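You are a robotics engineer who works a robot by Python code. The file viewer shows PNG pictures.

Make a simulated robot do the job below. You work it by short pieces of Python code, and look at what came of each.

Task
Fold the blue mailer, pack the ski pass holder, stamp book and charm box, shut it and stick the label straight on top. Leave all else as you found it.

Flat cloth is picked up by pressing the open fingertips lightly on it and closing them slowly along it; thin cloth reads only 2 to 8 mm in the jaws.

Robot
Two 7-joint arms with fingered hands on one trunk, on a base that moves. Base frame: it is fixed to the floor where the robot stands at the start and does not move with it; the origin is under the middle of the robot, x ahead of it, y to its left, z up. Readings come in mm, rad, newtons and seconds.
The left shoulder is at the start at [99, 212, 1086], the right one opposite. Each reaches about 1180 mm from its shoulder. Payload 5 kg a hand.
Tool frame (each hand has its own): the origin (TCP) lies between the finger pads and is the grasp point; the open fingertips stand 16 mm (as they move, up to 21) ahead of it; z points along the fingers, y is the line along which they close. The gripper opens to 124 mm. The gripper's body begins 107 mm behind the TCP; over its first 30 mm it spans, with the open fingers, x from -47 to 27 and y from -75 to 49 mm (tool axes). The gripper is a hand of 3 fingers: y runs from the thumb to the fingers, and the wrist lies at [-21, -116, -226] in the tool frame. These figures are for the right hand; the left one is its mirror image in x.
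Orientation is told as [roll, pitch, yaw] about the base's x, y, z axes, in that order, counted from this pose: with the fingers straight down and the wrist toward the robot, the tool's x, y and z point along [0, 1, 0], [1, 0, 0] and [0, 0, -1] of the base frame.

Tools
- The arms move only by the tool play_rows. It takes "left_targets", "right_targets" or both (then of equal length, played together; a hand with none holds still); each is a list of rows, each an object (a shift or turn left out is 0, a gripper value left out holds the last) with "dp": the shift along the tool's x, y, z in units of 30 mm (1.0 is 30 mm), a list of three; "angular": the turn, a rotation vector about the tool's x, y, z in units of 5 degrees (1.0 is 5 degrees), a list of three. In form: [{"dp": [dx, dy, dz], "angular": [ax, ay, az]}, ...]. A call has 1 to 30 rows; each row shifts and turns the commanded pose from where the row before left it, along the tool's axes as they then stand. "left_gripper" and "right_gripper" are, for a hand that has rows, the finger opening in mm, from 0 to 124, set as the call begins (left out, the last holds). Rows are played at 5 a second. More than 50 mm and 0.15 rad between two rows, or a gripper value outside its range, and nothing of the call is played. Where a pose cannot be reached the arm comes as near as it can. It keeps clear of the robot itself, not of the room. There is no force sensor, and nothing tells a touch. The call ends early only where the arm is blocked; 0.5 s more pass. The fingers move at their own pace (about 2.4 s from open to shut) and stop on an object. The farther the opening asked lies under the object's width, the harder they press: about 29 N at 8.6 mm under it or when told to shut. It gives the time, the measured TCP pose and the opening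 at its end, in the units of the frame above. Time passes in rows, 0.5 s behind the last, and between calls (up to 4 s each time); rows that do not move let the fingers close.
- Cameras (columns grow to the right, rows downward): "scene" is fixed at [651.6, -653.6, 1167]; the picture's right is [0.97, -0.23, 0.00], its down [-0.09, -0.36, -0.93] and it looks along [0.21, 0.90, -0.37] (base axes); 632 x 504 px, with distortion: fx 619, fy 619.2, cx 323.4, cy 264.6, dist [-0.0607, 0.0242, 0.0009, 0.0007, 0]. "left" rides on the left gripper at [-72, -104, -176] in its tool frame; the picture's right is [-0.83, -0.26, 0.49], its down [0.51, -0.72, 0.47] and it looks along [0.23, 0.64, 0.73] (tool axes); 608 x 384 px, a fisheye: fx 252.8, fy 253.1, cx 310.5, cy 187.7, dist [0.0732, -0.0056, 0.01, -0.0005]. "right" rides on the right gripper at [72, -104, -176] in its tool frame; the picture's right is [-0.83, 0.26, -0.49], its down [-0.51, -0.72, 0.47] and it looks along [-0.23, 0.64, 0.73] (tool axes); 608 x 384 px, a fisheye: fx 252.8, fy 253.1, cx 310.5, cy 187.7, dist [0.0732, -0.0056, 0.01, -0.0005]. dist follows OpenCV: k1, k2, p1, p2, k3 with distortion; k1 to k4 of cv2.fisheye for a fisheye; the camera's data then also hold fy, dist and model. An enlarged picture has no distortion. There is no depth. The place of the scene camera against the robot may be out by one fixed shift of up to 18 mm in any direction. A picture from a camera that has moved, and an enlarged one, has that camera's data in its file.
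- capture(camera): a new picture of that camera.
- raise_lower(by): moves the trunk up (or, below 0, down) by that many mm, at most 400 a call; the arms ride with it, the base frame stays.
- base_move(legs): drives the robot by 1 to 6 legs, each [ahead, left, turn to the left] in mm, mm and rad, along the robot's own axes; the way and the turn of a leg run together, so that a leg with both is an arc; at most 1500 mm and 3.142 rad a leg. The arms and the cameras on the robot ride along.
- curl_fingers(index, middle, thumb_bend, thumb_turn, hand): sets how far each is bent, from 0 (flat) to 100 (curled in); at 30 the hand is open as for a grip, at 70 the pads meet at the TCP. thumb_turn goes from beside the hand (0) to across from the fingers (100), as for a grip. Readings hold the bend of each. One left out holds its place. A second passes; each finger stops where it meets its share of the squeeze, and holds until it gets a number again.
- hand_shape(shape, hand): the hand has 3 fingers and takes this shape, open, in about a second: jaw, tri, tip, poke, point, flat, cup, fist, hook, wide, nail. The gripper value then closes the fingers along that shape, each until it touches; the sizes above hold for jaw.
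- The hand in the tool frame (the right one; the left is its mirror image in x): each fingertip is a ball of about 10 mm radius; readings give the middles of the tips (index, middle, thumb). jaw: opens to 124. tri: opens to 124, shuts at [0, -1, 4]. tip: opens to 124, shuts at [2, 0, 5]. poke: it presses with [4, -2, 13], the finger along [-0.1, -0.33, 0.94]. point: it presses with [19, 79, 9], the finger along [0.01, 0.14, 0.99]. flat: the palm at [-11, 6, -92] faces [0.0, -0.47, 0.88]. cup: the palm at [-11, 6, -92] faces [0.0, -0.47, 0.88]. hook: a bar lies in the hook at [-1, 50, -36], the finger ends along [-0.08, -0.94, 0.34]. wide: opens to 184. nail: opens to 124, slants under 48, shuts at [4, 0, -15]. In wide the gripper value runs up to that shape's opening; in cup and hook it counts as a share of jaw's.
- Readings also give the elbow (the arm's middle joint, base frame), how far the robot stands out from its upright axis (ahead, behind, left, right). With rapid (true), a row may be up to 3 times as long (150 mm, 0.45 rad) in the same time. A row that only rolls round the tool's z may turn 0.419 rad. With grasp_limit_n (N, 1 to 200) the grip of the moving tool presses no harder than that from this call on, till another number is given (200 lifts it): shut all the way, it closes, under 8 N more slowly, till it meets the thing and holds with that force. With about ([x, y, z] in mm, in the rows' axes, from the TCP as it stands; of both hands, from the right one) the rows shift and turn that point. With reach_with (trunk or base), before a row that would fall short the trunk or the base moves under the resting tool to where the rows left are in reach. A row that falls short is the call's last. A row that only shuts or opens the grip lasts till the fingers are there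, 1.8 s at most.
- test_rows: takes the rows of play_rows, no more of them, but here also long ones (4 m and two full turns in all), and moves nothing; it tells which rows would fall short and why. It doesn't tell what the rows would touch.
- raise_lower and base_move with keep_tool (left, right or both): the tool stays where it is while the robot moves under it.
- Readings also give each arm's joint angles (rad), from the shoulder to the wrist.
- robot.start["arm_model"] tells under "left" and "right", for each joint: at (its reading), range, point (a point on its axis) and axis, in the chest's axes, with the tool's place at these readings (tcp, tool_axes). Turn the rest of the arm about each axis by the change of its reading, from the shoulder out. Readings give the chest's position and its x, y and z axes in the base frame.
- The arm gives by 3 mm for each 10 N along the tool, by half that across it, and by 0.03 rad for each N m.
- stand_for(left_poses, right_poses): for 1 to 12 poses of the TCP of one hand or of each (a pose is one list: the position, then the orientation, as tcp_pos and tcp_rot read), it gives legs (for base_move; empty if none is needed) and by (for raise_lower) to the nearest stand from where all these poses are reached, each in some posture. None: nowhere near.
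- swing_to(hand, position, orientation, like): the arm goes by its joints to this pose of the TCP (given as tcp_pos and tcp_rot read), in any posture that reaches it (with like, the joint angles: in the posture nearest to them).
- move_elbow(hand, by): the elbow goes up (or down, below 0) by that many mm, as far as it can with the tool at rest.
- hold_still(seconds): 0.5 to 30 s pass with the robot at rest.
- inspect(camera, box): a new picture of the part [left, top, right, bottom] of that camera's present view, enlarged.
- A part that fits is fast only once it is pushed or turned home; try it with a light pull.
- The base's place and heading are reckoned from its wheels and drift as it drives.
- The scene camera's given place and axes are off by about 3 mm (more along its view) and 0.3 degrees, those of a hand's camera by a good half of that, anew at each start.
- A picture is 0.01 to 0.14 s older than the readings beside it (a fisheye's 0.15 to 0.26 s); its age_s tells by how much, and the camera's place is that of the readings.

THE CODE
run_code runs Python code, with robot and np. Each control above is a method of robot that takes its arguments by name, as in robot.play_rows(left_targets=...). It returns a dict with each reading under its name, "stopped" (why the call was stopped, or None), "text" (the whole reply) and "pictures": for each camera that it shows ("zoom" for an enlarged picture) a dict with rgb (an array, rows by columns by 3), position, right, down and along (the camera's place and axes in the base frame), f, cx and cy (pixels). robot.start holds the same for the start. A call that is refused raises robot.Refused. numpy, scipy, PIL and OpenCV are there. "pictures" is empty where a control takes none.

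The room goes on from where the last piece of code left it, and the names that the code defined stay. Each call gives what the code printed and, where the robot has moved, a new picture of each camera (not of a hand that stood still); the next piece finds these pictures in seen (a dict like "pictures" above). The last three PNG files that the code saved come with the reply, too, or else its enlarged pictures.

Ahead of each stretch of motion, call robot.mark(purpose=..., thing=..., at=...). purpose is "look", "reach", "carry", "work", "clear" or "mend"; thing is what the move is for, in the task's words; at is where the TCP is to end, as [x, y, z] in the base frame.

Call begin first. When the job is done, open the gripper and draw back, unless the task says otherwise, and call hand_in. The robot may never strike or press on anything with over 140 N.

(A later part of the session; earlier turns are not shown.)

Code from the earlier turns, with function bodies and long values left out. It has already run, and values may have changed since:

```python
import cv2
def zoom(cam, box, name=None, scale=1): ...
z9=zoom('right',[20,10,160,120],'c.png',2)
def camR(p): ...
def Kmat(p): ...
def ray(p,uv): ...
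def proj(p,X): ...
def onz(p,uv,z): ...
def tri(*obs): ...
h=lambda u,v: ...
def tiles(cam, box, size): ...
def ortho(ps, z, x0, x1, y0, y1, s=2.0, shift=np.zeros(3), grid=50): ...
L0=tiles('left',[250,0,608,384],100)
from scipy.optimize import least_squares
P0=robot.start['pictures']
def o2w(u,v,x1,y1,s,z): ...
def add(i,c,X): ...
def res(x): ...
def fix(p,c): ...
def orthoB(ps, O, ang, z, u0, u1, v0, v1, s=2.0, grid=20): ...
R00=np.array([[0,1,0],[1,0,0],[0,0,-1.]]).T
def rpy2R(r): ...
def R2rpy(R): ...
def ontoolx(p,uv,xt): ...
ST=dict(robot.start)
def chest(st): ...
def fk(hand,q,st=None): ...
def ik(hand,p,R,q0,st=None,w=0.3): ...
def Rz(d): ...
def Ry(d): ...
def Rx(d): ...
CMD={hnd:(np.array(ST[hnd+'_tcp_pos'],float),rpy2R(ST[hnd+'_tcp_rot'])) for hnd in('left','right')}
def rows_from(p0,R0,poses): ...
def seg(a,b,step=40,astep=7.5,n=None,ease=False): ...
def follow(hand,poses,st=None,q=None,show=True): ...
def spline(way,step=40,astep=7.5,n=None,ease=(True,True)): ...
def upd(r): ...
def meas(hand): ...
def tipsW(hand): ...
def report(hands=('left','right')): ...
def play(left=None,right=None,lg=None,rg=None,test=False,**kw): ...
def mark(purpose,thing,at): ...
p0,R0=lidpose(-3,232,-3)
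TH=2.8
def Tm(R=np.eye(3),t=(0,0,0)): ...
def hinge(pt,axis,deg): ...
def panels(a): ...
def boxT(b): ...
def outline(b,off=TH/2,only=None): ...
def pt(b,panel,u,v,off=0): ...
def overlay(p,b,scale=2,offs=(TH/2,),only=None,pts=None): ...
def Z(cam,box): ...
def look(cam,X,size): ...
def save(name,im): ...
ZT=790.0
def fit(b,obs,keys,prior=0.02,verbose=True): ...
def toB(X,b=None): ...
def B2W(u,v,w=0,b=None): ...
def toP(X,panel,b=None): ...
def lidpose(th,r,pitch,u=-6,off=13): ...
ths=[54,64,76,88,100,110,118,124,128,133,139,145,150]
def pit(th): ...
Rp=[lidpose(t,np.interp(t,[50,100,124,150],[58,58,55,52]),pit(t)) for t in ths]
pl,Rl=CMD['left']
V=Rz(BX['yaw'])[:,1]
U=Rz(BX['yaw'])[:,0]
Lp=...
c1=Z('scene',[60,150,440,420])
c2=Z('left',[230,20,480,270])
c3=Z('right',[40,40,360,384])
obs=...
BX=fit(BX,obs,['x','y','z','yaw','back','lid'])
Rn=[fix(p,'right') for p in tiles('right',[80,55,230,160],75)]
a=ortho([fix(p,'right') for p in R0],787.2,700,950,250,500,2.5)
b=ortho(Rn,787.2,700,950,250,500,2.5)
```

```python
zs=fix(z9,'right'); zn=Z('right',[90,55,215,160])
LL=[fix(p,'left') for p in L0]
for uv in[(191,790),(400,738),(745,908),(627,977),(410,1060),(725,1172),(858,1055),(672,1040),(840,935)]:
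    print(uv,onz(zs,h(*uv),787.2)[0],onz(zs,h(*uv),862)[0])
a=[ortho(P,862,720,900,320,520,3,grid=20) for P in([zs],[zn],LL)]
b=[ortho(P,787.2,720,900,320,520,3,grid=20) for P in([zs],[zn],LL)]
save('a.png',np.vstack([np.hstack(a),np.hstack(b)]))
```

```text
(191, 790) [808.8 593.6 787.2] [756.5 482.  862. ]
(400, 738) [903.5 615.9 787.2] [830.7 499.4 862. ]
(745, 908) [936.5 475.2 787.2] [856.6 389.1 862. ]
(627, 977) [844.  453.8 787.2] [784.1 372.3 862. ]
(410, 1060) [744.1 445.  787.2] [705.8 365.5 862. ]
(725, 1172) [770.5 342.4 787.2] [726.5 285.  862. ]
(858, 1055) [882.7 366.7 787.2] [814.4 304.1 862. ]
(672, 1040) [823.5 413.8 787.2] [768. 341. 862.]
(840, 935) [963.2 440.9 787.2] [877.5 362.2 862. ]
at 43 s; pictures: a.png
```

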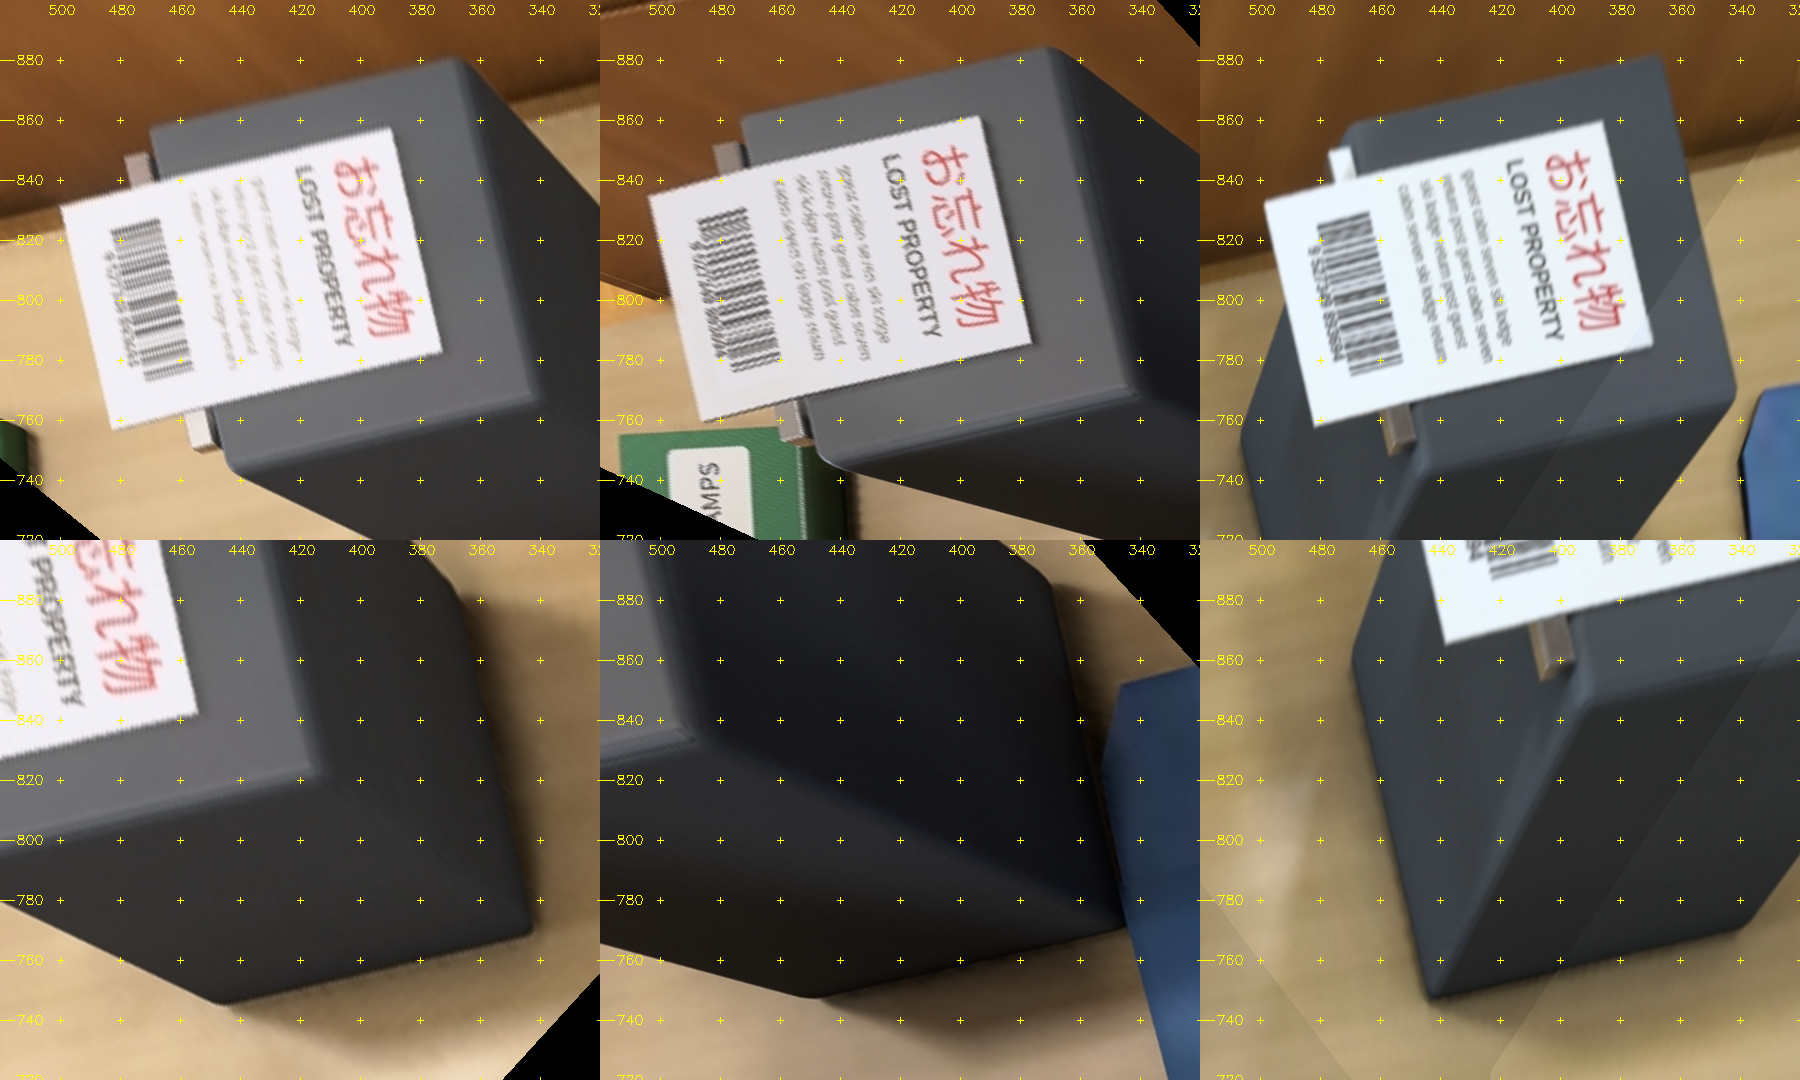

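```python
p,R=meas('right')
for q in[(31,-45,-90),(31,20,-90),(27,-40,-120),(27,30,-120),(31,-40,-159),(24,-85,-190),(72,-104,-176),(20,-95,-200)]:
    print(q,toP(p+R@np.array(q,float),'back')[0])
d1=Z('scene',[205,170,345,290]); d2=Z('left',[140,0,280,130])
save('a.png',overlay(d1,None)); save('b.png',overlay(d2,None))
```

```text
(31, -45, -90) [ -53.2 -207.2    1.3]
(31, 20, -90) [  11.8 -207.8   -0.5]
(27, -40, -120) [ -48.6 -236.9   -4.8]
(27, 30, -120) [  21.3 -237.6   -6.7]
(31, -40, -159) [ -49.  -276.1   -3.3]
(24, -85, -190) [ -94.5 -306.1  -11. ]
(72, -104, -176) [-112.1 -295.    38.3]
(20, -95, -200) [-104.7 -315.7  -15.3]
at 46 s; pictures: a.png, b.png
```

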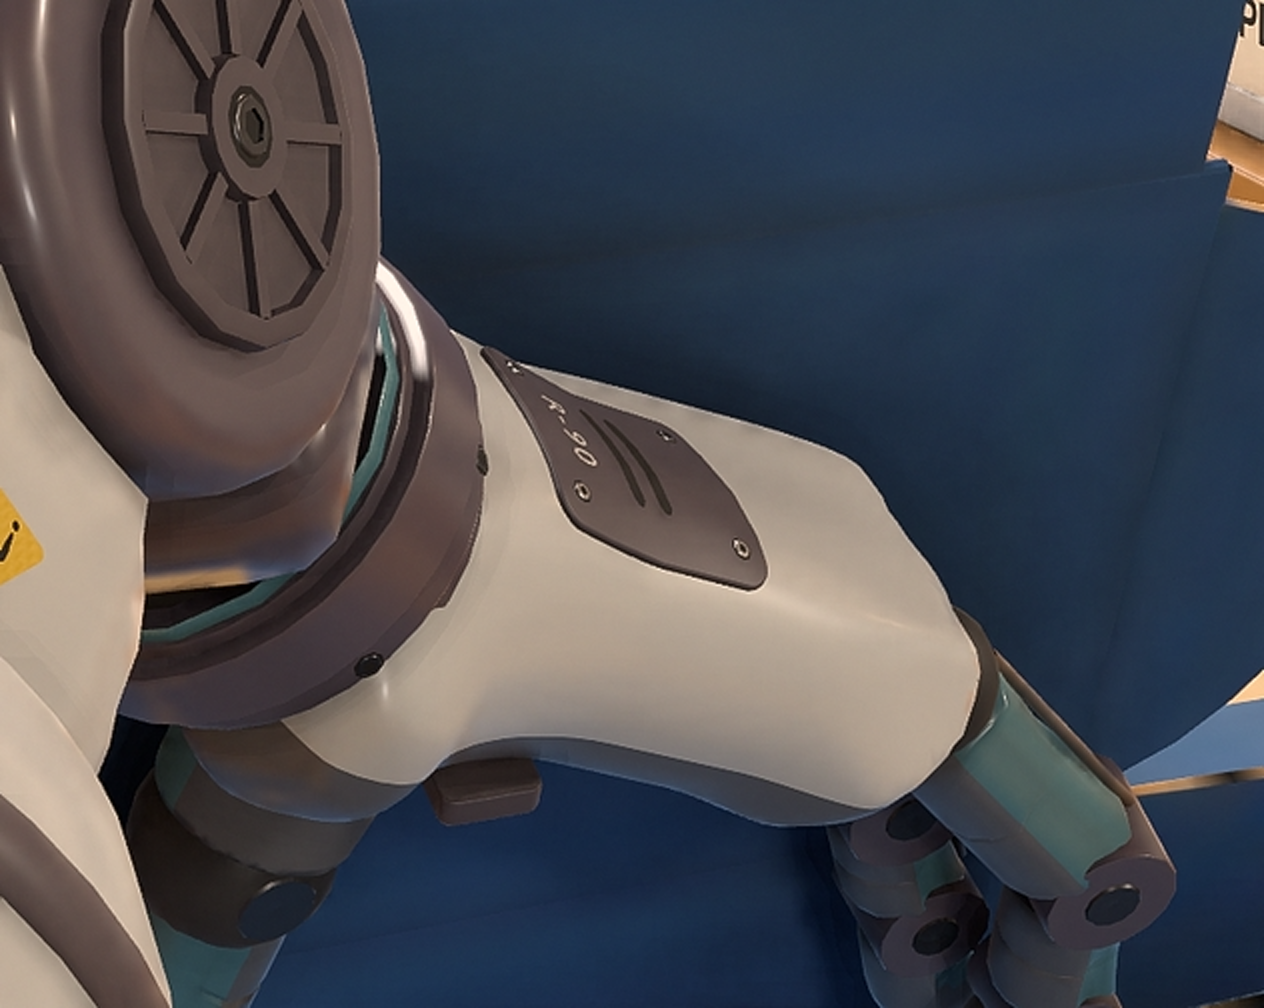

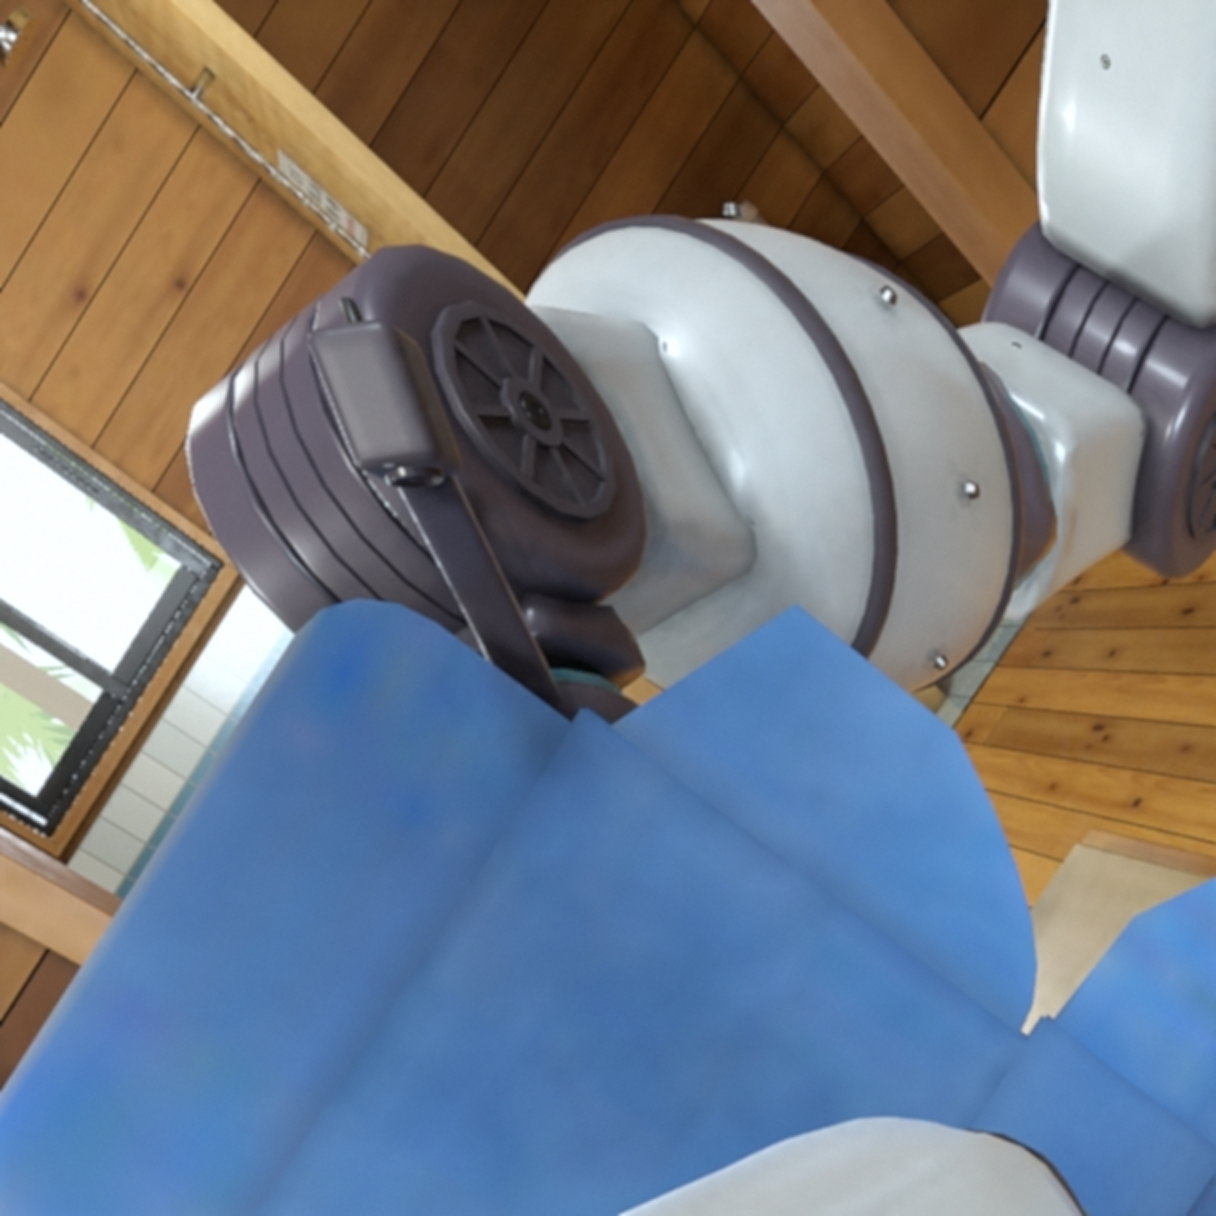

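```python
BX['z']=790.5
Rl=Rz(BX['yaw']-100)@R00@Ry(4)
idx=np.array([-9.1,71,4.5])
pc=B2W(-20,110,12.5)-Rl@idx
Lp=spline([CMD['left'],(pc+[0,0,22],Rl),(pc+[0,0,4],Rl)],step=14,astep=3)+[(pc+[0,0,-2],Rl),(pc+[0,0,-6],Rl)]
ths=[64,72,83,94,105,115,124,132,139,145,149,150]
def pit(th): return np.interp(th,[64,72,85,100,120,135,150],[57,52,47,45,45,51,63])
Rp=[lidpose(t,np.interp(t,[64,90,150],[49,55,55]),pit(t),u=-13) for t in ths]
n=len(Lp)
print(n,toB(Lp[-1][0]+np.array([idx,[16.2,71.7,5.7],[-.5,-72,2.4]])@Rl.T))
mark('mend','blue mailer',Lp[-1][0])
r=play(Lp,None,lg=124); report(['left'])
mark('work','blue mailer',Rp[-1][0])
r=play(None,Rp); report()
BX.update(back=146)
c2=Z('left',[200,20,480,300]); c3=Z('right',[100,60,420,384])
save('a.png',overlay(c2,BX)); save('b.png',overlay(c3,BX,offs=(-TH/2,)))
```

```text
10 [[-20.  110.    7.4]
 [  4.8 104.9   8. ]
 [ 13.1 249.4  10.1]]
left tcp [668.7 363.5 804. ] err [0.5 0.1 2.4] roterr [-0.6 -0.3  0. ] open 119.0 jaw bend [30.0, 30.0, 33.0, 97.0] 
   tips [[-9.6, 70.3, 4.2], [16.1, 71.1, 4.1], [0.2, -71.9, 2.4]] elbow [276.9, 652.6, 1158.8] q [-0.431, 1.92, 0.817, 1.801, 2.32, -0.929, -1.323]
t 48.5 stopped None chest [82.7, 0.3, 1098.4]
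left tcp [668.2 361.7 804.7] err [ 0.  -1.7  3.1] roterr [-0.5 -0.5 -0. ] open 119.3 jaw bend [30.0, 30.0, 33.0, 97.0] 
   tips [[-9.6, 70.3, 4.2], [15.4, 72.7, 5.1], [0.2, -71.9, 2.4]] elbow [273.2, 651.9, 1156.9] q [-0.433, 1.92, 0.817, 1.799, 2.32, -0.927, -1.323]
right tcp [711.  150.9 836.1] err [ 2.8 -3.6  8.8] roterr [ 0.9 -1.5 -0.9] open 122.0 jaw bend [33.0, 30.0, 30.0, 97.0] 
   tips [[7.9, 67.4, 5.6], [-14.6, 71.4, 5.1], [-0.5, -74.6, 1.6]] elbow [465.3, -357.9, 815.8] q [1.517, 0.368, -0.911, 1.969, 0.716, -1.354, 1.103]
t 51.6 stopped None chest [80.8, -1.6, 1099.3]
at 52 s; pictures: scene, right, left, a.png, b.png
```

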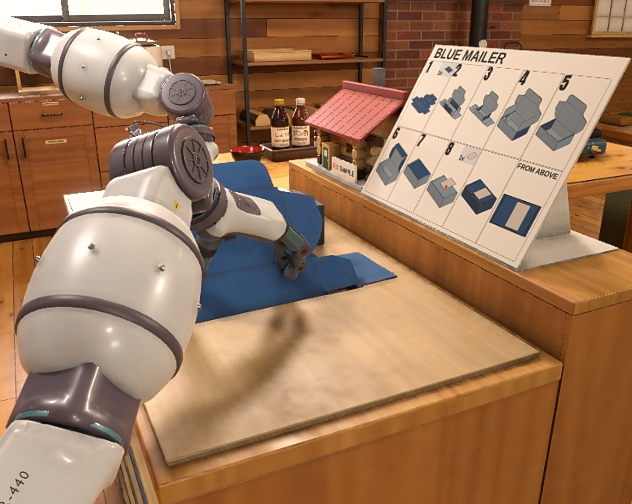

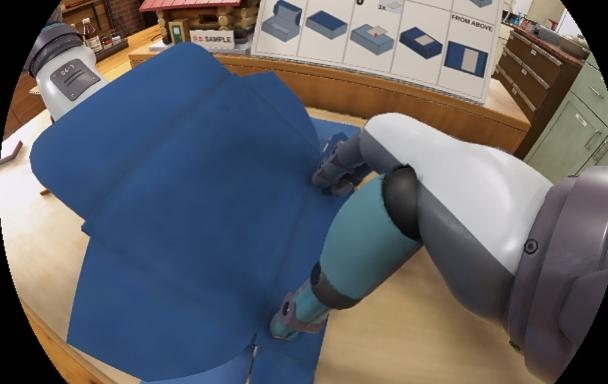

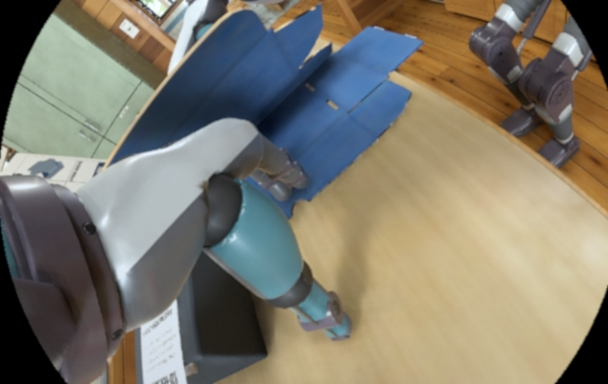

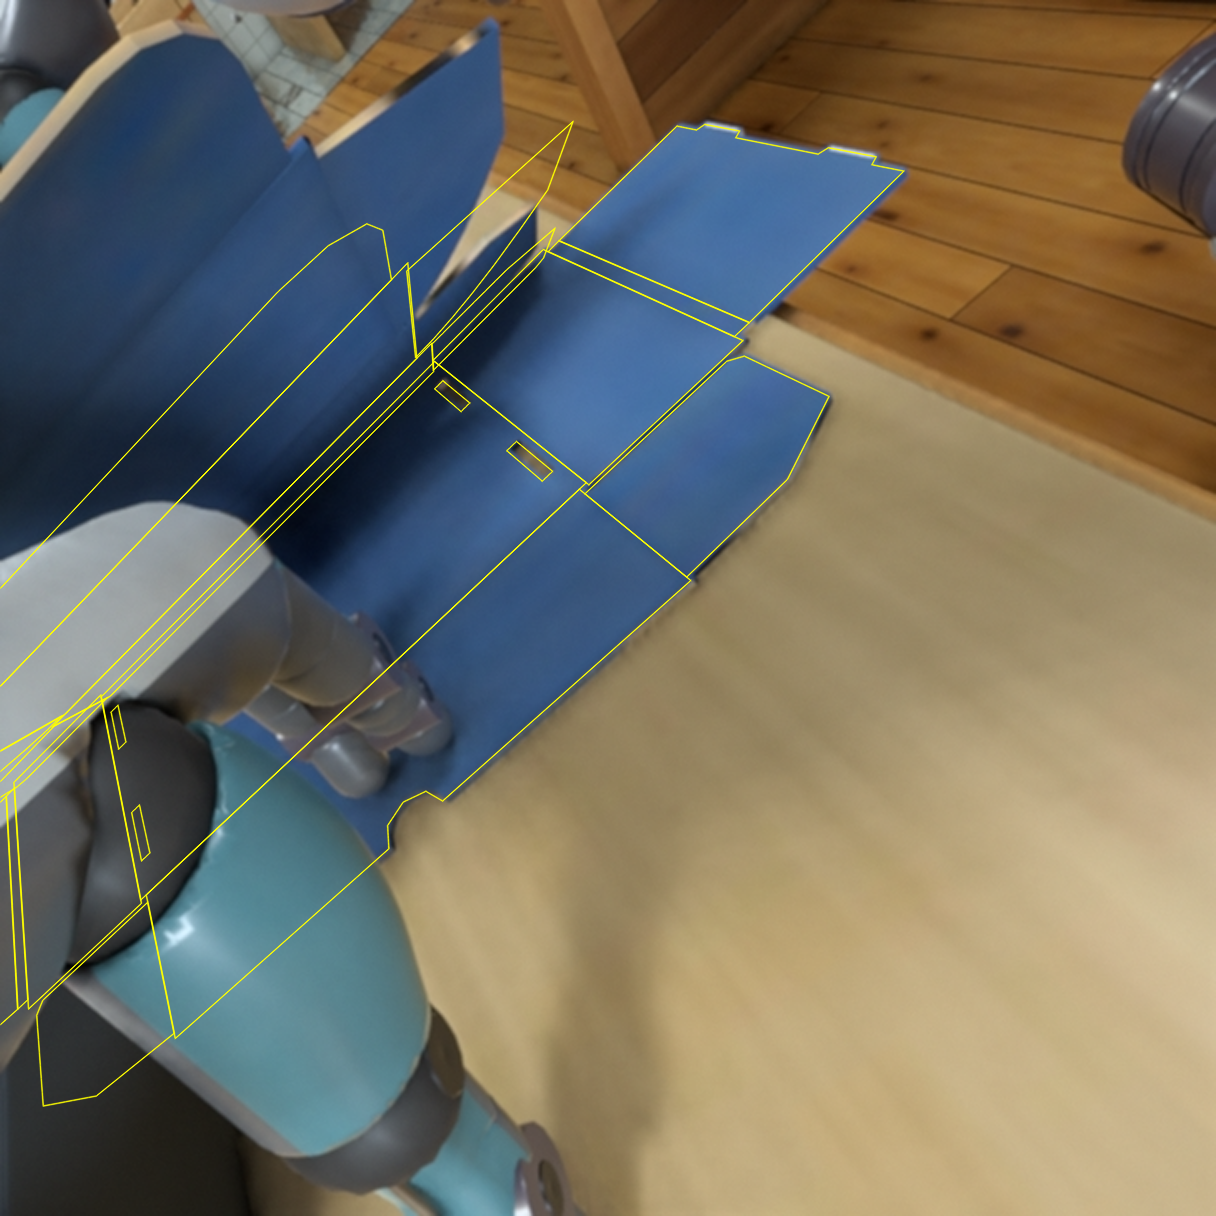

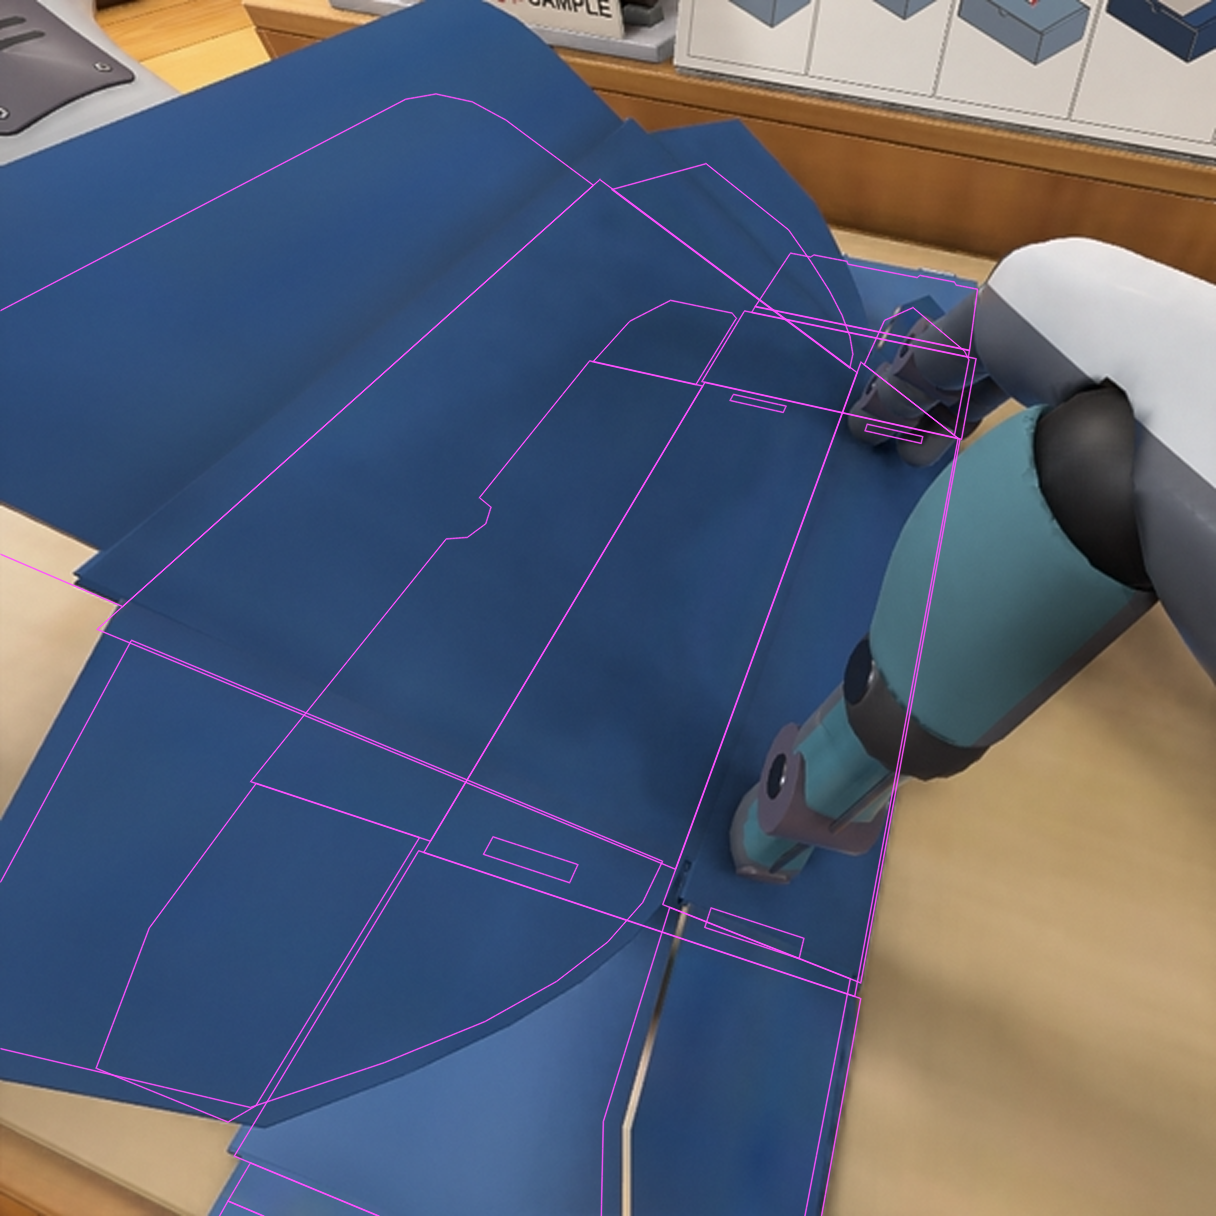

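```python
obs=[(c2,'wR',-151,-233.5,1,(497,25)),(c2,'wR',-151,-187,1,(503,137)),(c2,'beR',-167.3,-111.7,1,(537,207)),(c3,'wL',151,-233.5,-1,(742,122)),(c3,'wR',-151,-187,-1,(268,1127)),(c3,'beR',-142,-124.8,-1,(632,1127)),(c3,'beL',167.3,-111.7,-1,(931,296)),
(c2,'iR',-239,61,1,(905,169)),(c2,'feR',-167.3,111.7,1,(831,396)),(c3,'iL',239,-61,1,(977,287))]
BX=fit(BX,obs,['x','y','yaw','back','lid'])
ths=[140,130,118,105,93,82,72,64]
def pit(th): return np.interp(th,[60,72,85,100,120,135,150],[24,26,30,35,42,51,63])
Rp=[lidpose(t,np.interp(t,[64,90,150],[57,55,55]),pit(t),u=-13) for t in ths]
mark('clear','blue mailer',Rp[-1][0])
r=play(None,Rp); report()
BX.update(back=70)
c1=Z('scene',[130,130,440,380]); c2=Z('left',[200,0,480,280])
save('a.png',overlay(c1,BX,offs=(-TH/2,))); save('b.png',overlay(c2,BX))
```

```text
{'x': 712.5, 'y': 190.8, 'yaw': 14.4, 'back': 133.3, 'lid': 6.7} res [0.8 1.9 0.1 1.  1.5 1.5 1.5 1.  1.  1.8]
left tcp [668.7 362.1 804.4] err [ 0.5 -1.3  2.8] roterr [-0.8 -0.4 -0.1] open 119.4 jaw bend [30.0, 30.0, 33.0, 97.0] 
   tips [[-9.6, 70.3, 4.2], [14.9, 72.1, 4.5], [0.0, -73.3, 1.7]] elbow [275.6, 652.3, 1155.4] q [-0.431, 1.918, 0.819, 1.801, 2.321, -0.929, -1.325]
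right tcp [726.1  81.  828. ] err [-1.  -0.3 -0.5] roterr [-0.1 -0.2  0.1] open 119.0 jaw bend [30.0, 30.0, 33.0, 97.0] 
   tips [[8.3, 71.2, 4.6], [-14.6, 71.4, 5.1], [-0.2, -72.2, 2.3]] elbow [355.6, -425.7, 742.6] q [1.203, 0.503, -0.621, 1.883, 1.246, -0.85, 0.86]
t 53.9 stopped None chest [82.8, 1.3, 1097.9]
at 54 s; pictures: scene, right, a.png, b.png
```

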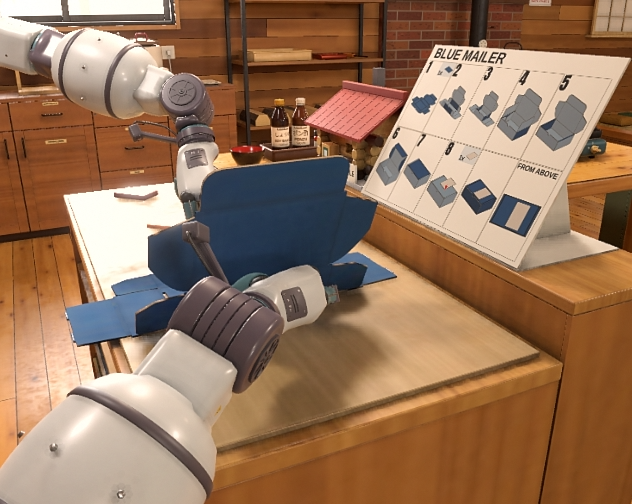

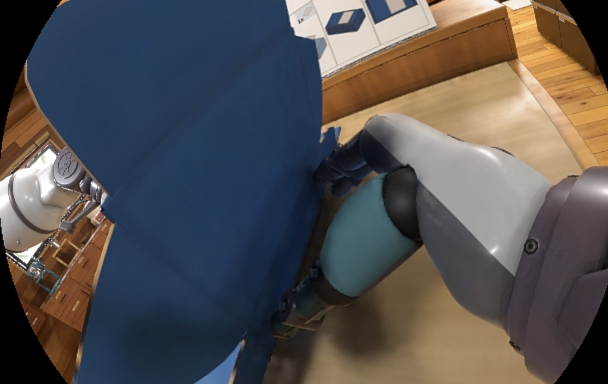

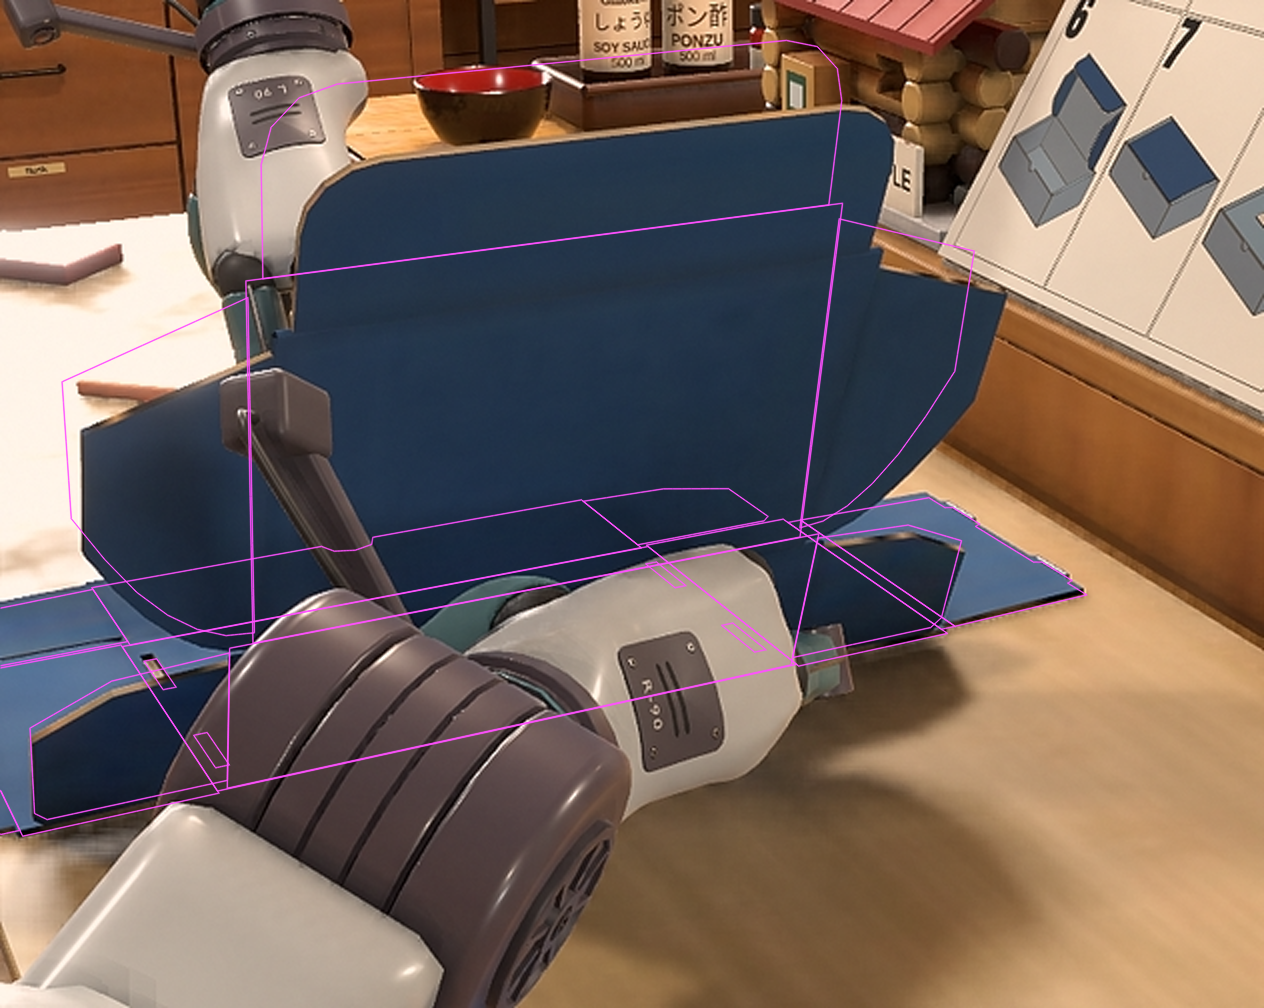

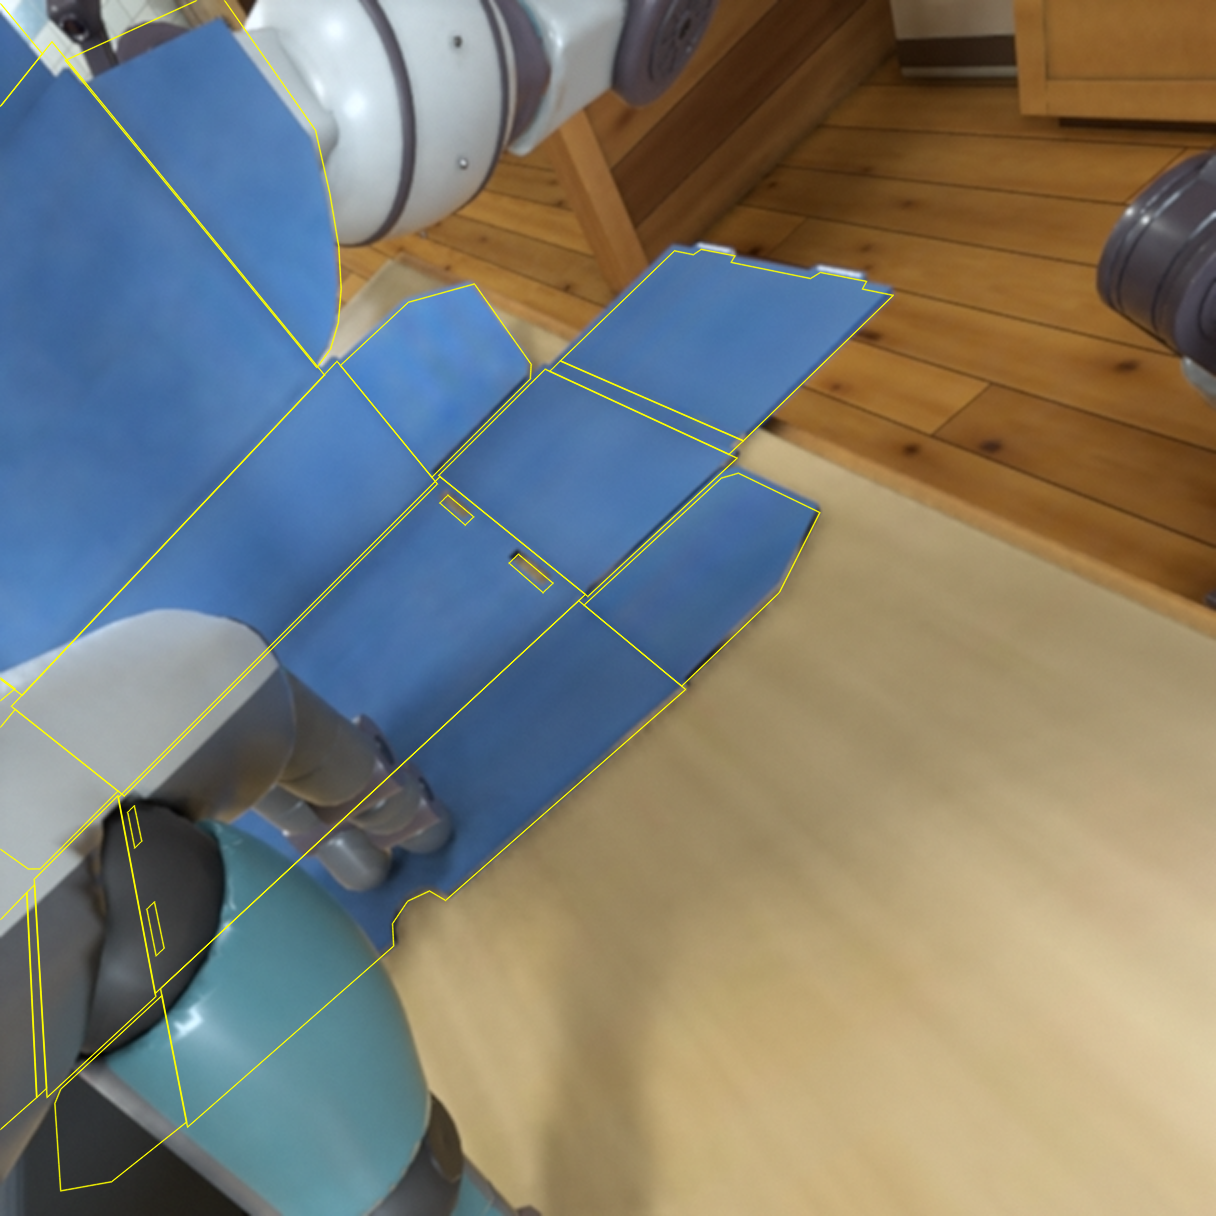

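```python
obs=[(c1,'wR',-151,-233.5,-1,(83,433)),(c1,'wR',-151,-187,-1,(83,551)),(c1,'wL',151,-233.5,-1,(1007,296)),(c1,'wL',151,-187,-1,(975,400)),(c1,'beL',167.3,-111.7,-1,(965,553)),(c1,'beR',-167.3,-111.7,-1,(33,744)),(c2,'beR',-167.3,-111.7,1,(471,283)),(c2,'wR',-151,-233.5,1,(221,18)),(c2,'iR',-239,61,1,(892,290)),(c2,'feR',-167.3,111.7,1,(820,507)),(c1,'iL',239,-61,1,(1085,590))]
BX=fit(BX,obs,['x','y','yaw','back','lid'])
print(toP(tipsW('right'),'back'))
```

```text
{'x': 711.7, 'y': 189.2, 'yaw': 14.5, 'back': 63.4, 'lid': 4.2} res [0.6 1.6 1.7 0.4 0.8 0.5 0.4 0.5 0.1 0.3 0.5]
[[  58.  -121.6  -11.2]
 [  58.2 -106.9  -28.8]
 [ -85.4 -117.6  -19.2]]
at 54 s; pictures: none, as the robot has not moved
```

```python
CH={'index':(np.array([[24,-90],[54.5,-45],[65,-15.6],[71,4.]]),8.7),'middle':(np.array([[42,-98],[78.3,-50.4],[79.8,-15],[72,5.]]),-16.),'thumb':(np.array([[-35,-120],[-49,-64],[-62,-23.4],[-72,2.]]),0.)}
_cc={}
def chain(name,tip):
    key=(name,round(tip[0]),round(tip[1]))
    if key in _cc: return _cc[key]
    C=CH[name][0]; d=np.diff(C,axis=0); L=np.linalg.norm(d,axis=1); a=np.arctan2(d[:,0],d[:,1]); sg=1 if name=='thumb' else -1
    def pts(x):
        aa=a+sg*(x[0]+x[1]*np.array([0,1,1.7])); return np.vstack([C[0],C[0]+np.cumsum(np.c_[np.sin(aa),np.cos(aa)]*L[:,None],0)])
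    s=least_squares(lambda x:np.r_[pts(x)[-1]-tip,3*x[1]],[0,0.01]); P=pts(s.x); P[-1]=tip; _cc[key]=P; return P
def tips_for(op):
    y=op/2+10; z=np.interp(op,[0,124,184],[5,4,-20])
    return np.array([[8.5,y-0.5,z],[-16,y,z+.5],[0,-y,z-1.5]])
def handsph(hand,op=None,tips=None):
    if tips is None: T=tips_for(op)
    else: T=np.array(tips,float)*([1,1,1] if hand=='right' else [-1,1,1])
    S=[]
    for i,n in enumerate(('index','middle','thumb')):
        P=chain(n,T[i,1:]); rad=[12,11.5,10.5,10.5] if n!='thumb' else [24,14,11.5,11]
        for k in range(3):
            for t in np.linspace(0,1,4)[(k>0):]:
                x=T[i,0]+(0 if n!='thumb' else 6*(1-(k+t)/3)); S.append((x,*(P[k]*(1-t)+P[k+1]*t),rad[k]*(1-t)+rad[k+1]*t,i))
    for x in(8,-10,-27):
        for y,z in((22,-110),(-5,-128),(-35,-148)): S.append((x,y,z,20,3))
    S+=[(-21,-62,-172,40,4),(-21,-116,-226,62,4),(76,-113,-186,23,5),(50,-97,-185,9,5),(30,-85,-185,9,5)]
    S=np.array(S,float)
    if hand=='left': S[:,0]*=-1
    return S
PART=['index','middle','thumb','palm','wrist','cam','arm']
def worldsph(hand,pose,op=None,tips=None,q=None):
    S=handsph(hand,op,tips); W=S.copy(); W[:,:3]=S[:,:3]@pose[1].T+pose[0]
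    if q is not None:
        pts=fk(hand,q)[2]; e,w=pts[3],pts[5]
        W=np.vstack([W,[(*(w+(e-w)*t),r,6) for t,r in((.2,50),(.42,85),(.55,88),(.8,55),(1,62))]])
    return W
def poly_dist(P2,poly):
    poly=np.array(poly,float); a=poly; b=np.roll(poly,-1,0); d=b-a
    t=np.clip(((P2[:,None]-a)*d).sum(-1)/(d*d).sum(-1),0,1); dist=np.linalg.norm(P2[:,None]-a-t[...,None]*d,axis=-1).min(1)
    ins=np.array([cv2.pointPolygonTest(poly.astype(np.float32),(float(x),float(y)),False)>0 for x,y in P2])
    return np.where(ins,0,dist)
TY=12.7; T0=np.array([547.6,79.,0])
def toT(X): return (np.atleast_2d(X)-T0)@Rz(TY)
def T2W(n,l,w=0): return T0+Rz(TY)@np.array([n,l,ZT+w],float)
OBST={'mat':((0,455),(-247,830),(770,787.7)),'counter':((-14,470),(-264,845),(0,778)),'back':((462,640),(-270,720),(0,866)),'disp':((272,390),(208,330),(780,864)),'sheet':((470,620),(-215,215),(860,1130)),'cabin':((455,620),(215,450),(860,1030))}
def clear(W,b,lim=8,skip=()):
    out={}
    if b is not None:
        T=boxT(b)
        for k,(M,poly) in panels(b).items():
            if k.startswith('slot') or k in skip: continue
            Ti=np.linalg.inv(T@M); Y=W[:,:3]@Ti[:3,:3].T+Ti[:3,3]
            d=np.hypot(poly_dist(Y[:,:2],poly),Y[:,2])-TH/2-W[:,3]
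            for part in set(W[d<lim,4].astype(int)): out[k+':'+PART[part]]=round(float(d[W[:,4]==part].min()))
    Y=toT(W[:,:3])
    for k,bx in OBST.items():
        bx=np.array(bx); d=np.linalg.norm(np.maximum(0,np.maximum(bx[:,0]-Y,Y-bx[:,1])),axis=1)-W[:,3]
        for part in set(W[d<lim+(20 if k in('sheet','cabin','disp') else 0)+20*(W[:,4]==6),4].astype(int)): out[k+':'+PART[part]]=round(float(d[W[:,4]==part].min()))
    return out
def between(A,B):
    d=np.linalg.norm(A[:,None,:3]-B[None,:,:3],axis=-1)-A[:,None,3]-B[None,:,3]; i,j=np.unravel_index(d.argmin(),d.shape)
    return round(float(d[i,j])),PART[int(A[i,4])],PART[int(B[j,4])]
def check(Lp,Rp,bs,lo,ro,every=1,lim=8,arms=True):
    n=max(len(Lp or []),len(Rp or [])); ql=np.array(ST['left_joint angles']); qr=np.array(ST['right_joint angles'])
    g=lambda x,i:(x[min(i,len(x)-1)] if isinstance(x,list) else x)
    for i in range(n):
        if i%every and i!=n-1: continue
        pl=g(Lp,i) if Lp else CMD['left']; pr=g(Rp,i) if Rp else CMD['right']; el=er=0
        if arms: ql,el=ik('left',*pl,ql); qr,er=ik('right',*pr,qr)
        A=worldsph('left',pl,g(lo,i),q=ql if arms else None); B=worldsph('right',pr,g(ro,i),q=qr if arms else None)
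        print(i,'L',clear(A,g(bs,i),lim),'R',clear(B,g(bs,i),lim),'LR',between(A,B),('ikerr %.0f %.0f'%(el,er) if max(el,er)>1 else ''))
    if arms: print('ql',np.round(ql,2).tolist(),fk('left',ql)[2][3],'qr',np.round(qr,2).tolist(),fk('right',qr)[2][3])
ZT=790.5
print(toT([[770,345,0],[882,367,0],[745,445,0]]))
mats=[(168,462),(540,353),(65,196)]
print(toT(onz(fix(P0['scene'],'scene'),mats,787.7)),toT(onz(fix(P0['scene'],'scene'),[(160,483),(562,362)],779)))
# drag grip
Rl=Rz(BX['yaw']-90)@R00@Ry(6)
pg=B2W(0,2,12.3+5.3)
Lp=spline([CMD['left'],(CMD['left'][0]+[0,0,16],CMD['left'][1]),(pg+[0,0,22]+Rz(BX['yaw'])@[0,40,0],Rl),(pg+[0,0,5],Rl)],step=25)+[(pg+[0,0,0],Rl),(pg+[0,0,-3.5],Rl)]
pr,Rr=CMD['right']; Vv=Rz(BX['yaw'])[:,1]; Uu=Rz(BX['yaw'])[:,0]
Rp=spline([CMD['right'],(pr-90*Vv+[0,0,8],Rr),(pr-200*Vv-110*Uu+[0,0,40],Rz(15)@Rr),(T2W(-90,-300,80),Rz(TY+40)@Rx(70)@R00)],step=40,n=len(Lp)+3)
check(Lp,Rp,BX,[124,114,104,94,84,76],124,2)
```

```text
[[275.4 210.6   0. ]
 [389.5 207.4   0. ]
 [273.  313.6   0. ]]
[[   2.1 -260.8  787.7]
 [ 455.3 -260.1  787.7]
 [  -8.5  774.5  787.7]] [[  -9.4 -275.4  779. ]
 [ 475.6 -277.7  779. ]]
0 L {'front:index': 8} R {} LR (202, 'middle', 'index') 
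2 L {} R {} LR (228, 'middle', 'index') 
4 L {} R {} LR (228, 'middle', 'index') 
6 L {} R {} LR (217, 'middle', 'index') 
8 L {} R {} LR (218, 'middle', 'index') 
10 L {'base:index': 2, 'base:middle': 4, 'base:thumb': 4, 'back:middle': 7, 'mat:index': 5, 'mat:middle': 7, 'mat:thumb': 7} R {} LR (253, 'middle', 'index') 
12 L {'base:index': -2, 'base:middle': 0, 'base:thumb': 0, 'front:thumb': 8, 'back:middle': 6, 'mat:index': 1, 'mat:middle': 3, 'mat:thumb': 3} R {} LR (296, 'index', 'index') 
14 L {'base:index': -2, 'base:middle': 0, 'base:thumb': 0, 'front:thumb': 8, 'back:middle': 6, 'mat:index': 1, 'mat:middle': 3, 'mat:thumb': 3} R {} LR (317, 'index', 'middle') 
ql [-0.48, 2.2, 0.85, 1.91, 2.1, -0.58, -0.77] [ 381.5  583.8 1199.3] qr [0.97, 1.0, -0.31, 1.86, 2.34, -1.46, 0.05] [ 220.8 -607.6  846.1]
at 54 s; pictures: none, as the robot has not moved
```

```python
TY=13.2
OBST.update(mat=((0,455),(-260,775),(770,787.7)),counter=((-14,470),(-276,790),(0,779)),back=((462,640),(-278,720),(0,866)),disp=((275,392),(205,315),(780,864)))
mark('reach','blue mailer',Lp[-1][0])
r=play(Lp,Rp,lg=74); report()
c1=Z('scene',[60,130,440,380]); save('a.png',overlay(c1,BX,offs=(-TH/2,)))
```

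```text
left tcp [710.6 191.3 806.5] err [-0.6  0.1  1.9] roterr [-0.3 -0.1 -0.1] open 73.1 jaw bend [47.0, 46.0, 46.0, 99.0] 
   tips [[-7.5, 46.3, 4.5], [14.8, 46.3, 4.7], [-0.4, -48.0, 3.6]] elbow [383.7, 576.7, 1217.3] q [-0.422, 2.227, 0.77, 1.911, 2.182, -0.538, -0.827]
right tcp [ 526.  -234.2  869.4] err [ 0.2 -0.8 -1.1] roterr [ 0.1 -0.3  0.1] open 119.0 jaw bend [30.0, 30.0, 33.0, 97.0] 
   tips [[8.3, 71.2, 4.6], [-14.6, 71.4, 5.1], [-0.2, -72.2, 2.3]] elbow [221.7, -588.7, 816.4] q [0.935, 0.923, -0.215, 1.866, 2.271, -1.525, 0.103]
t 57.5 stopped None chest [82.8, 1.0, 1098.2]
at 57 s; pictures: scene, right, left, a.png
```

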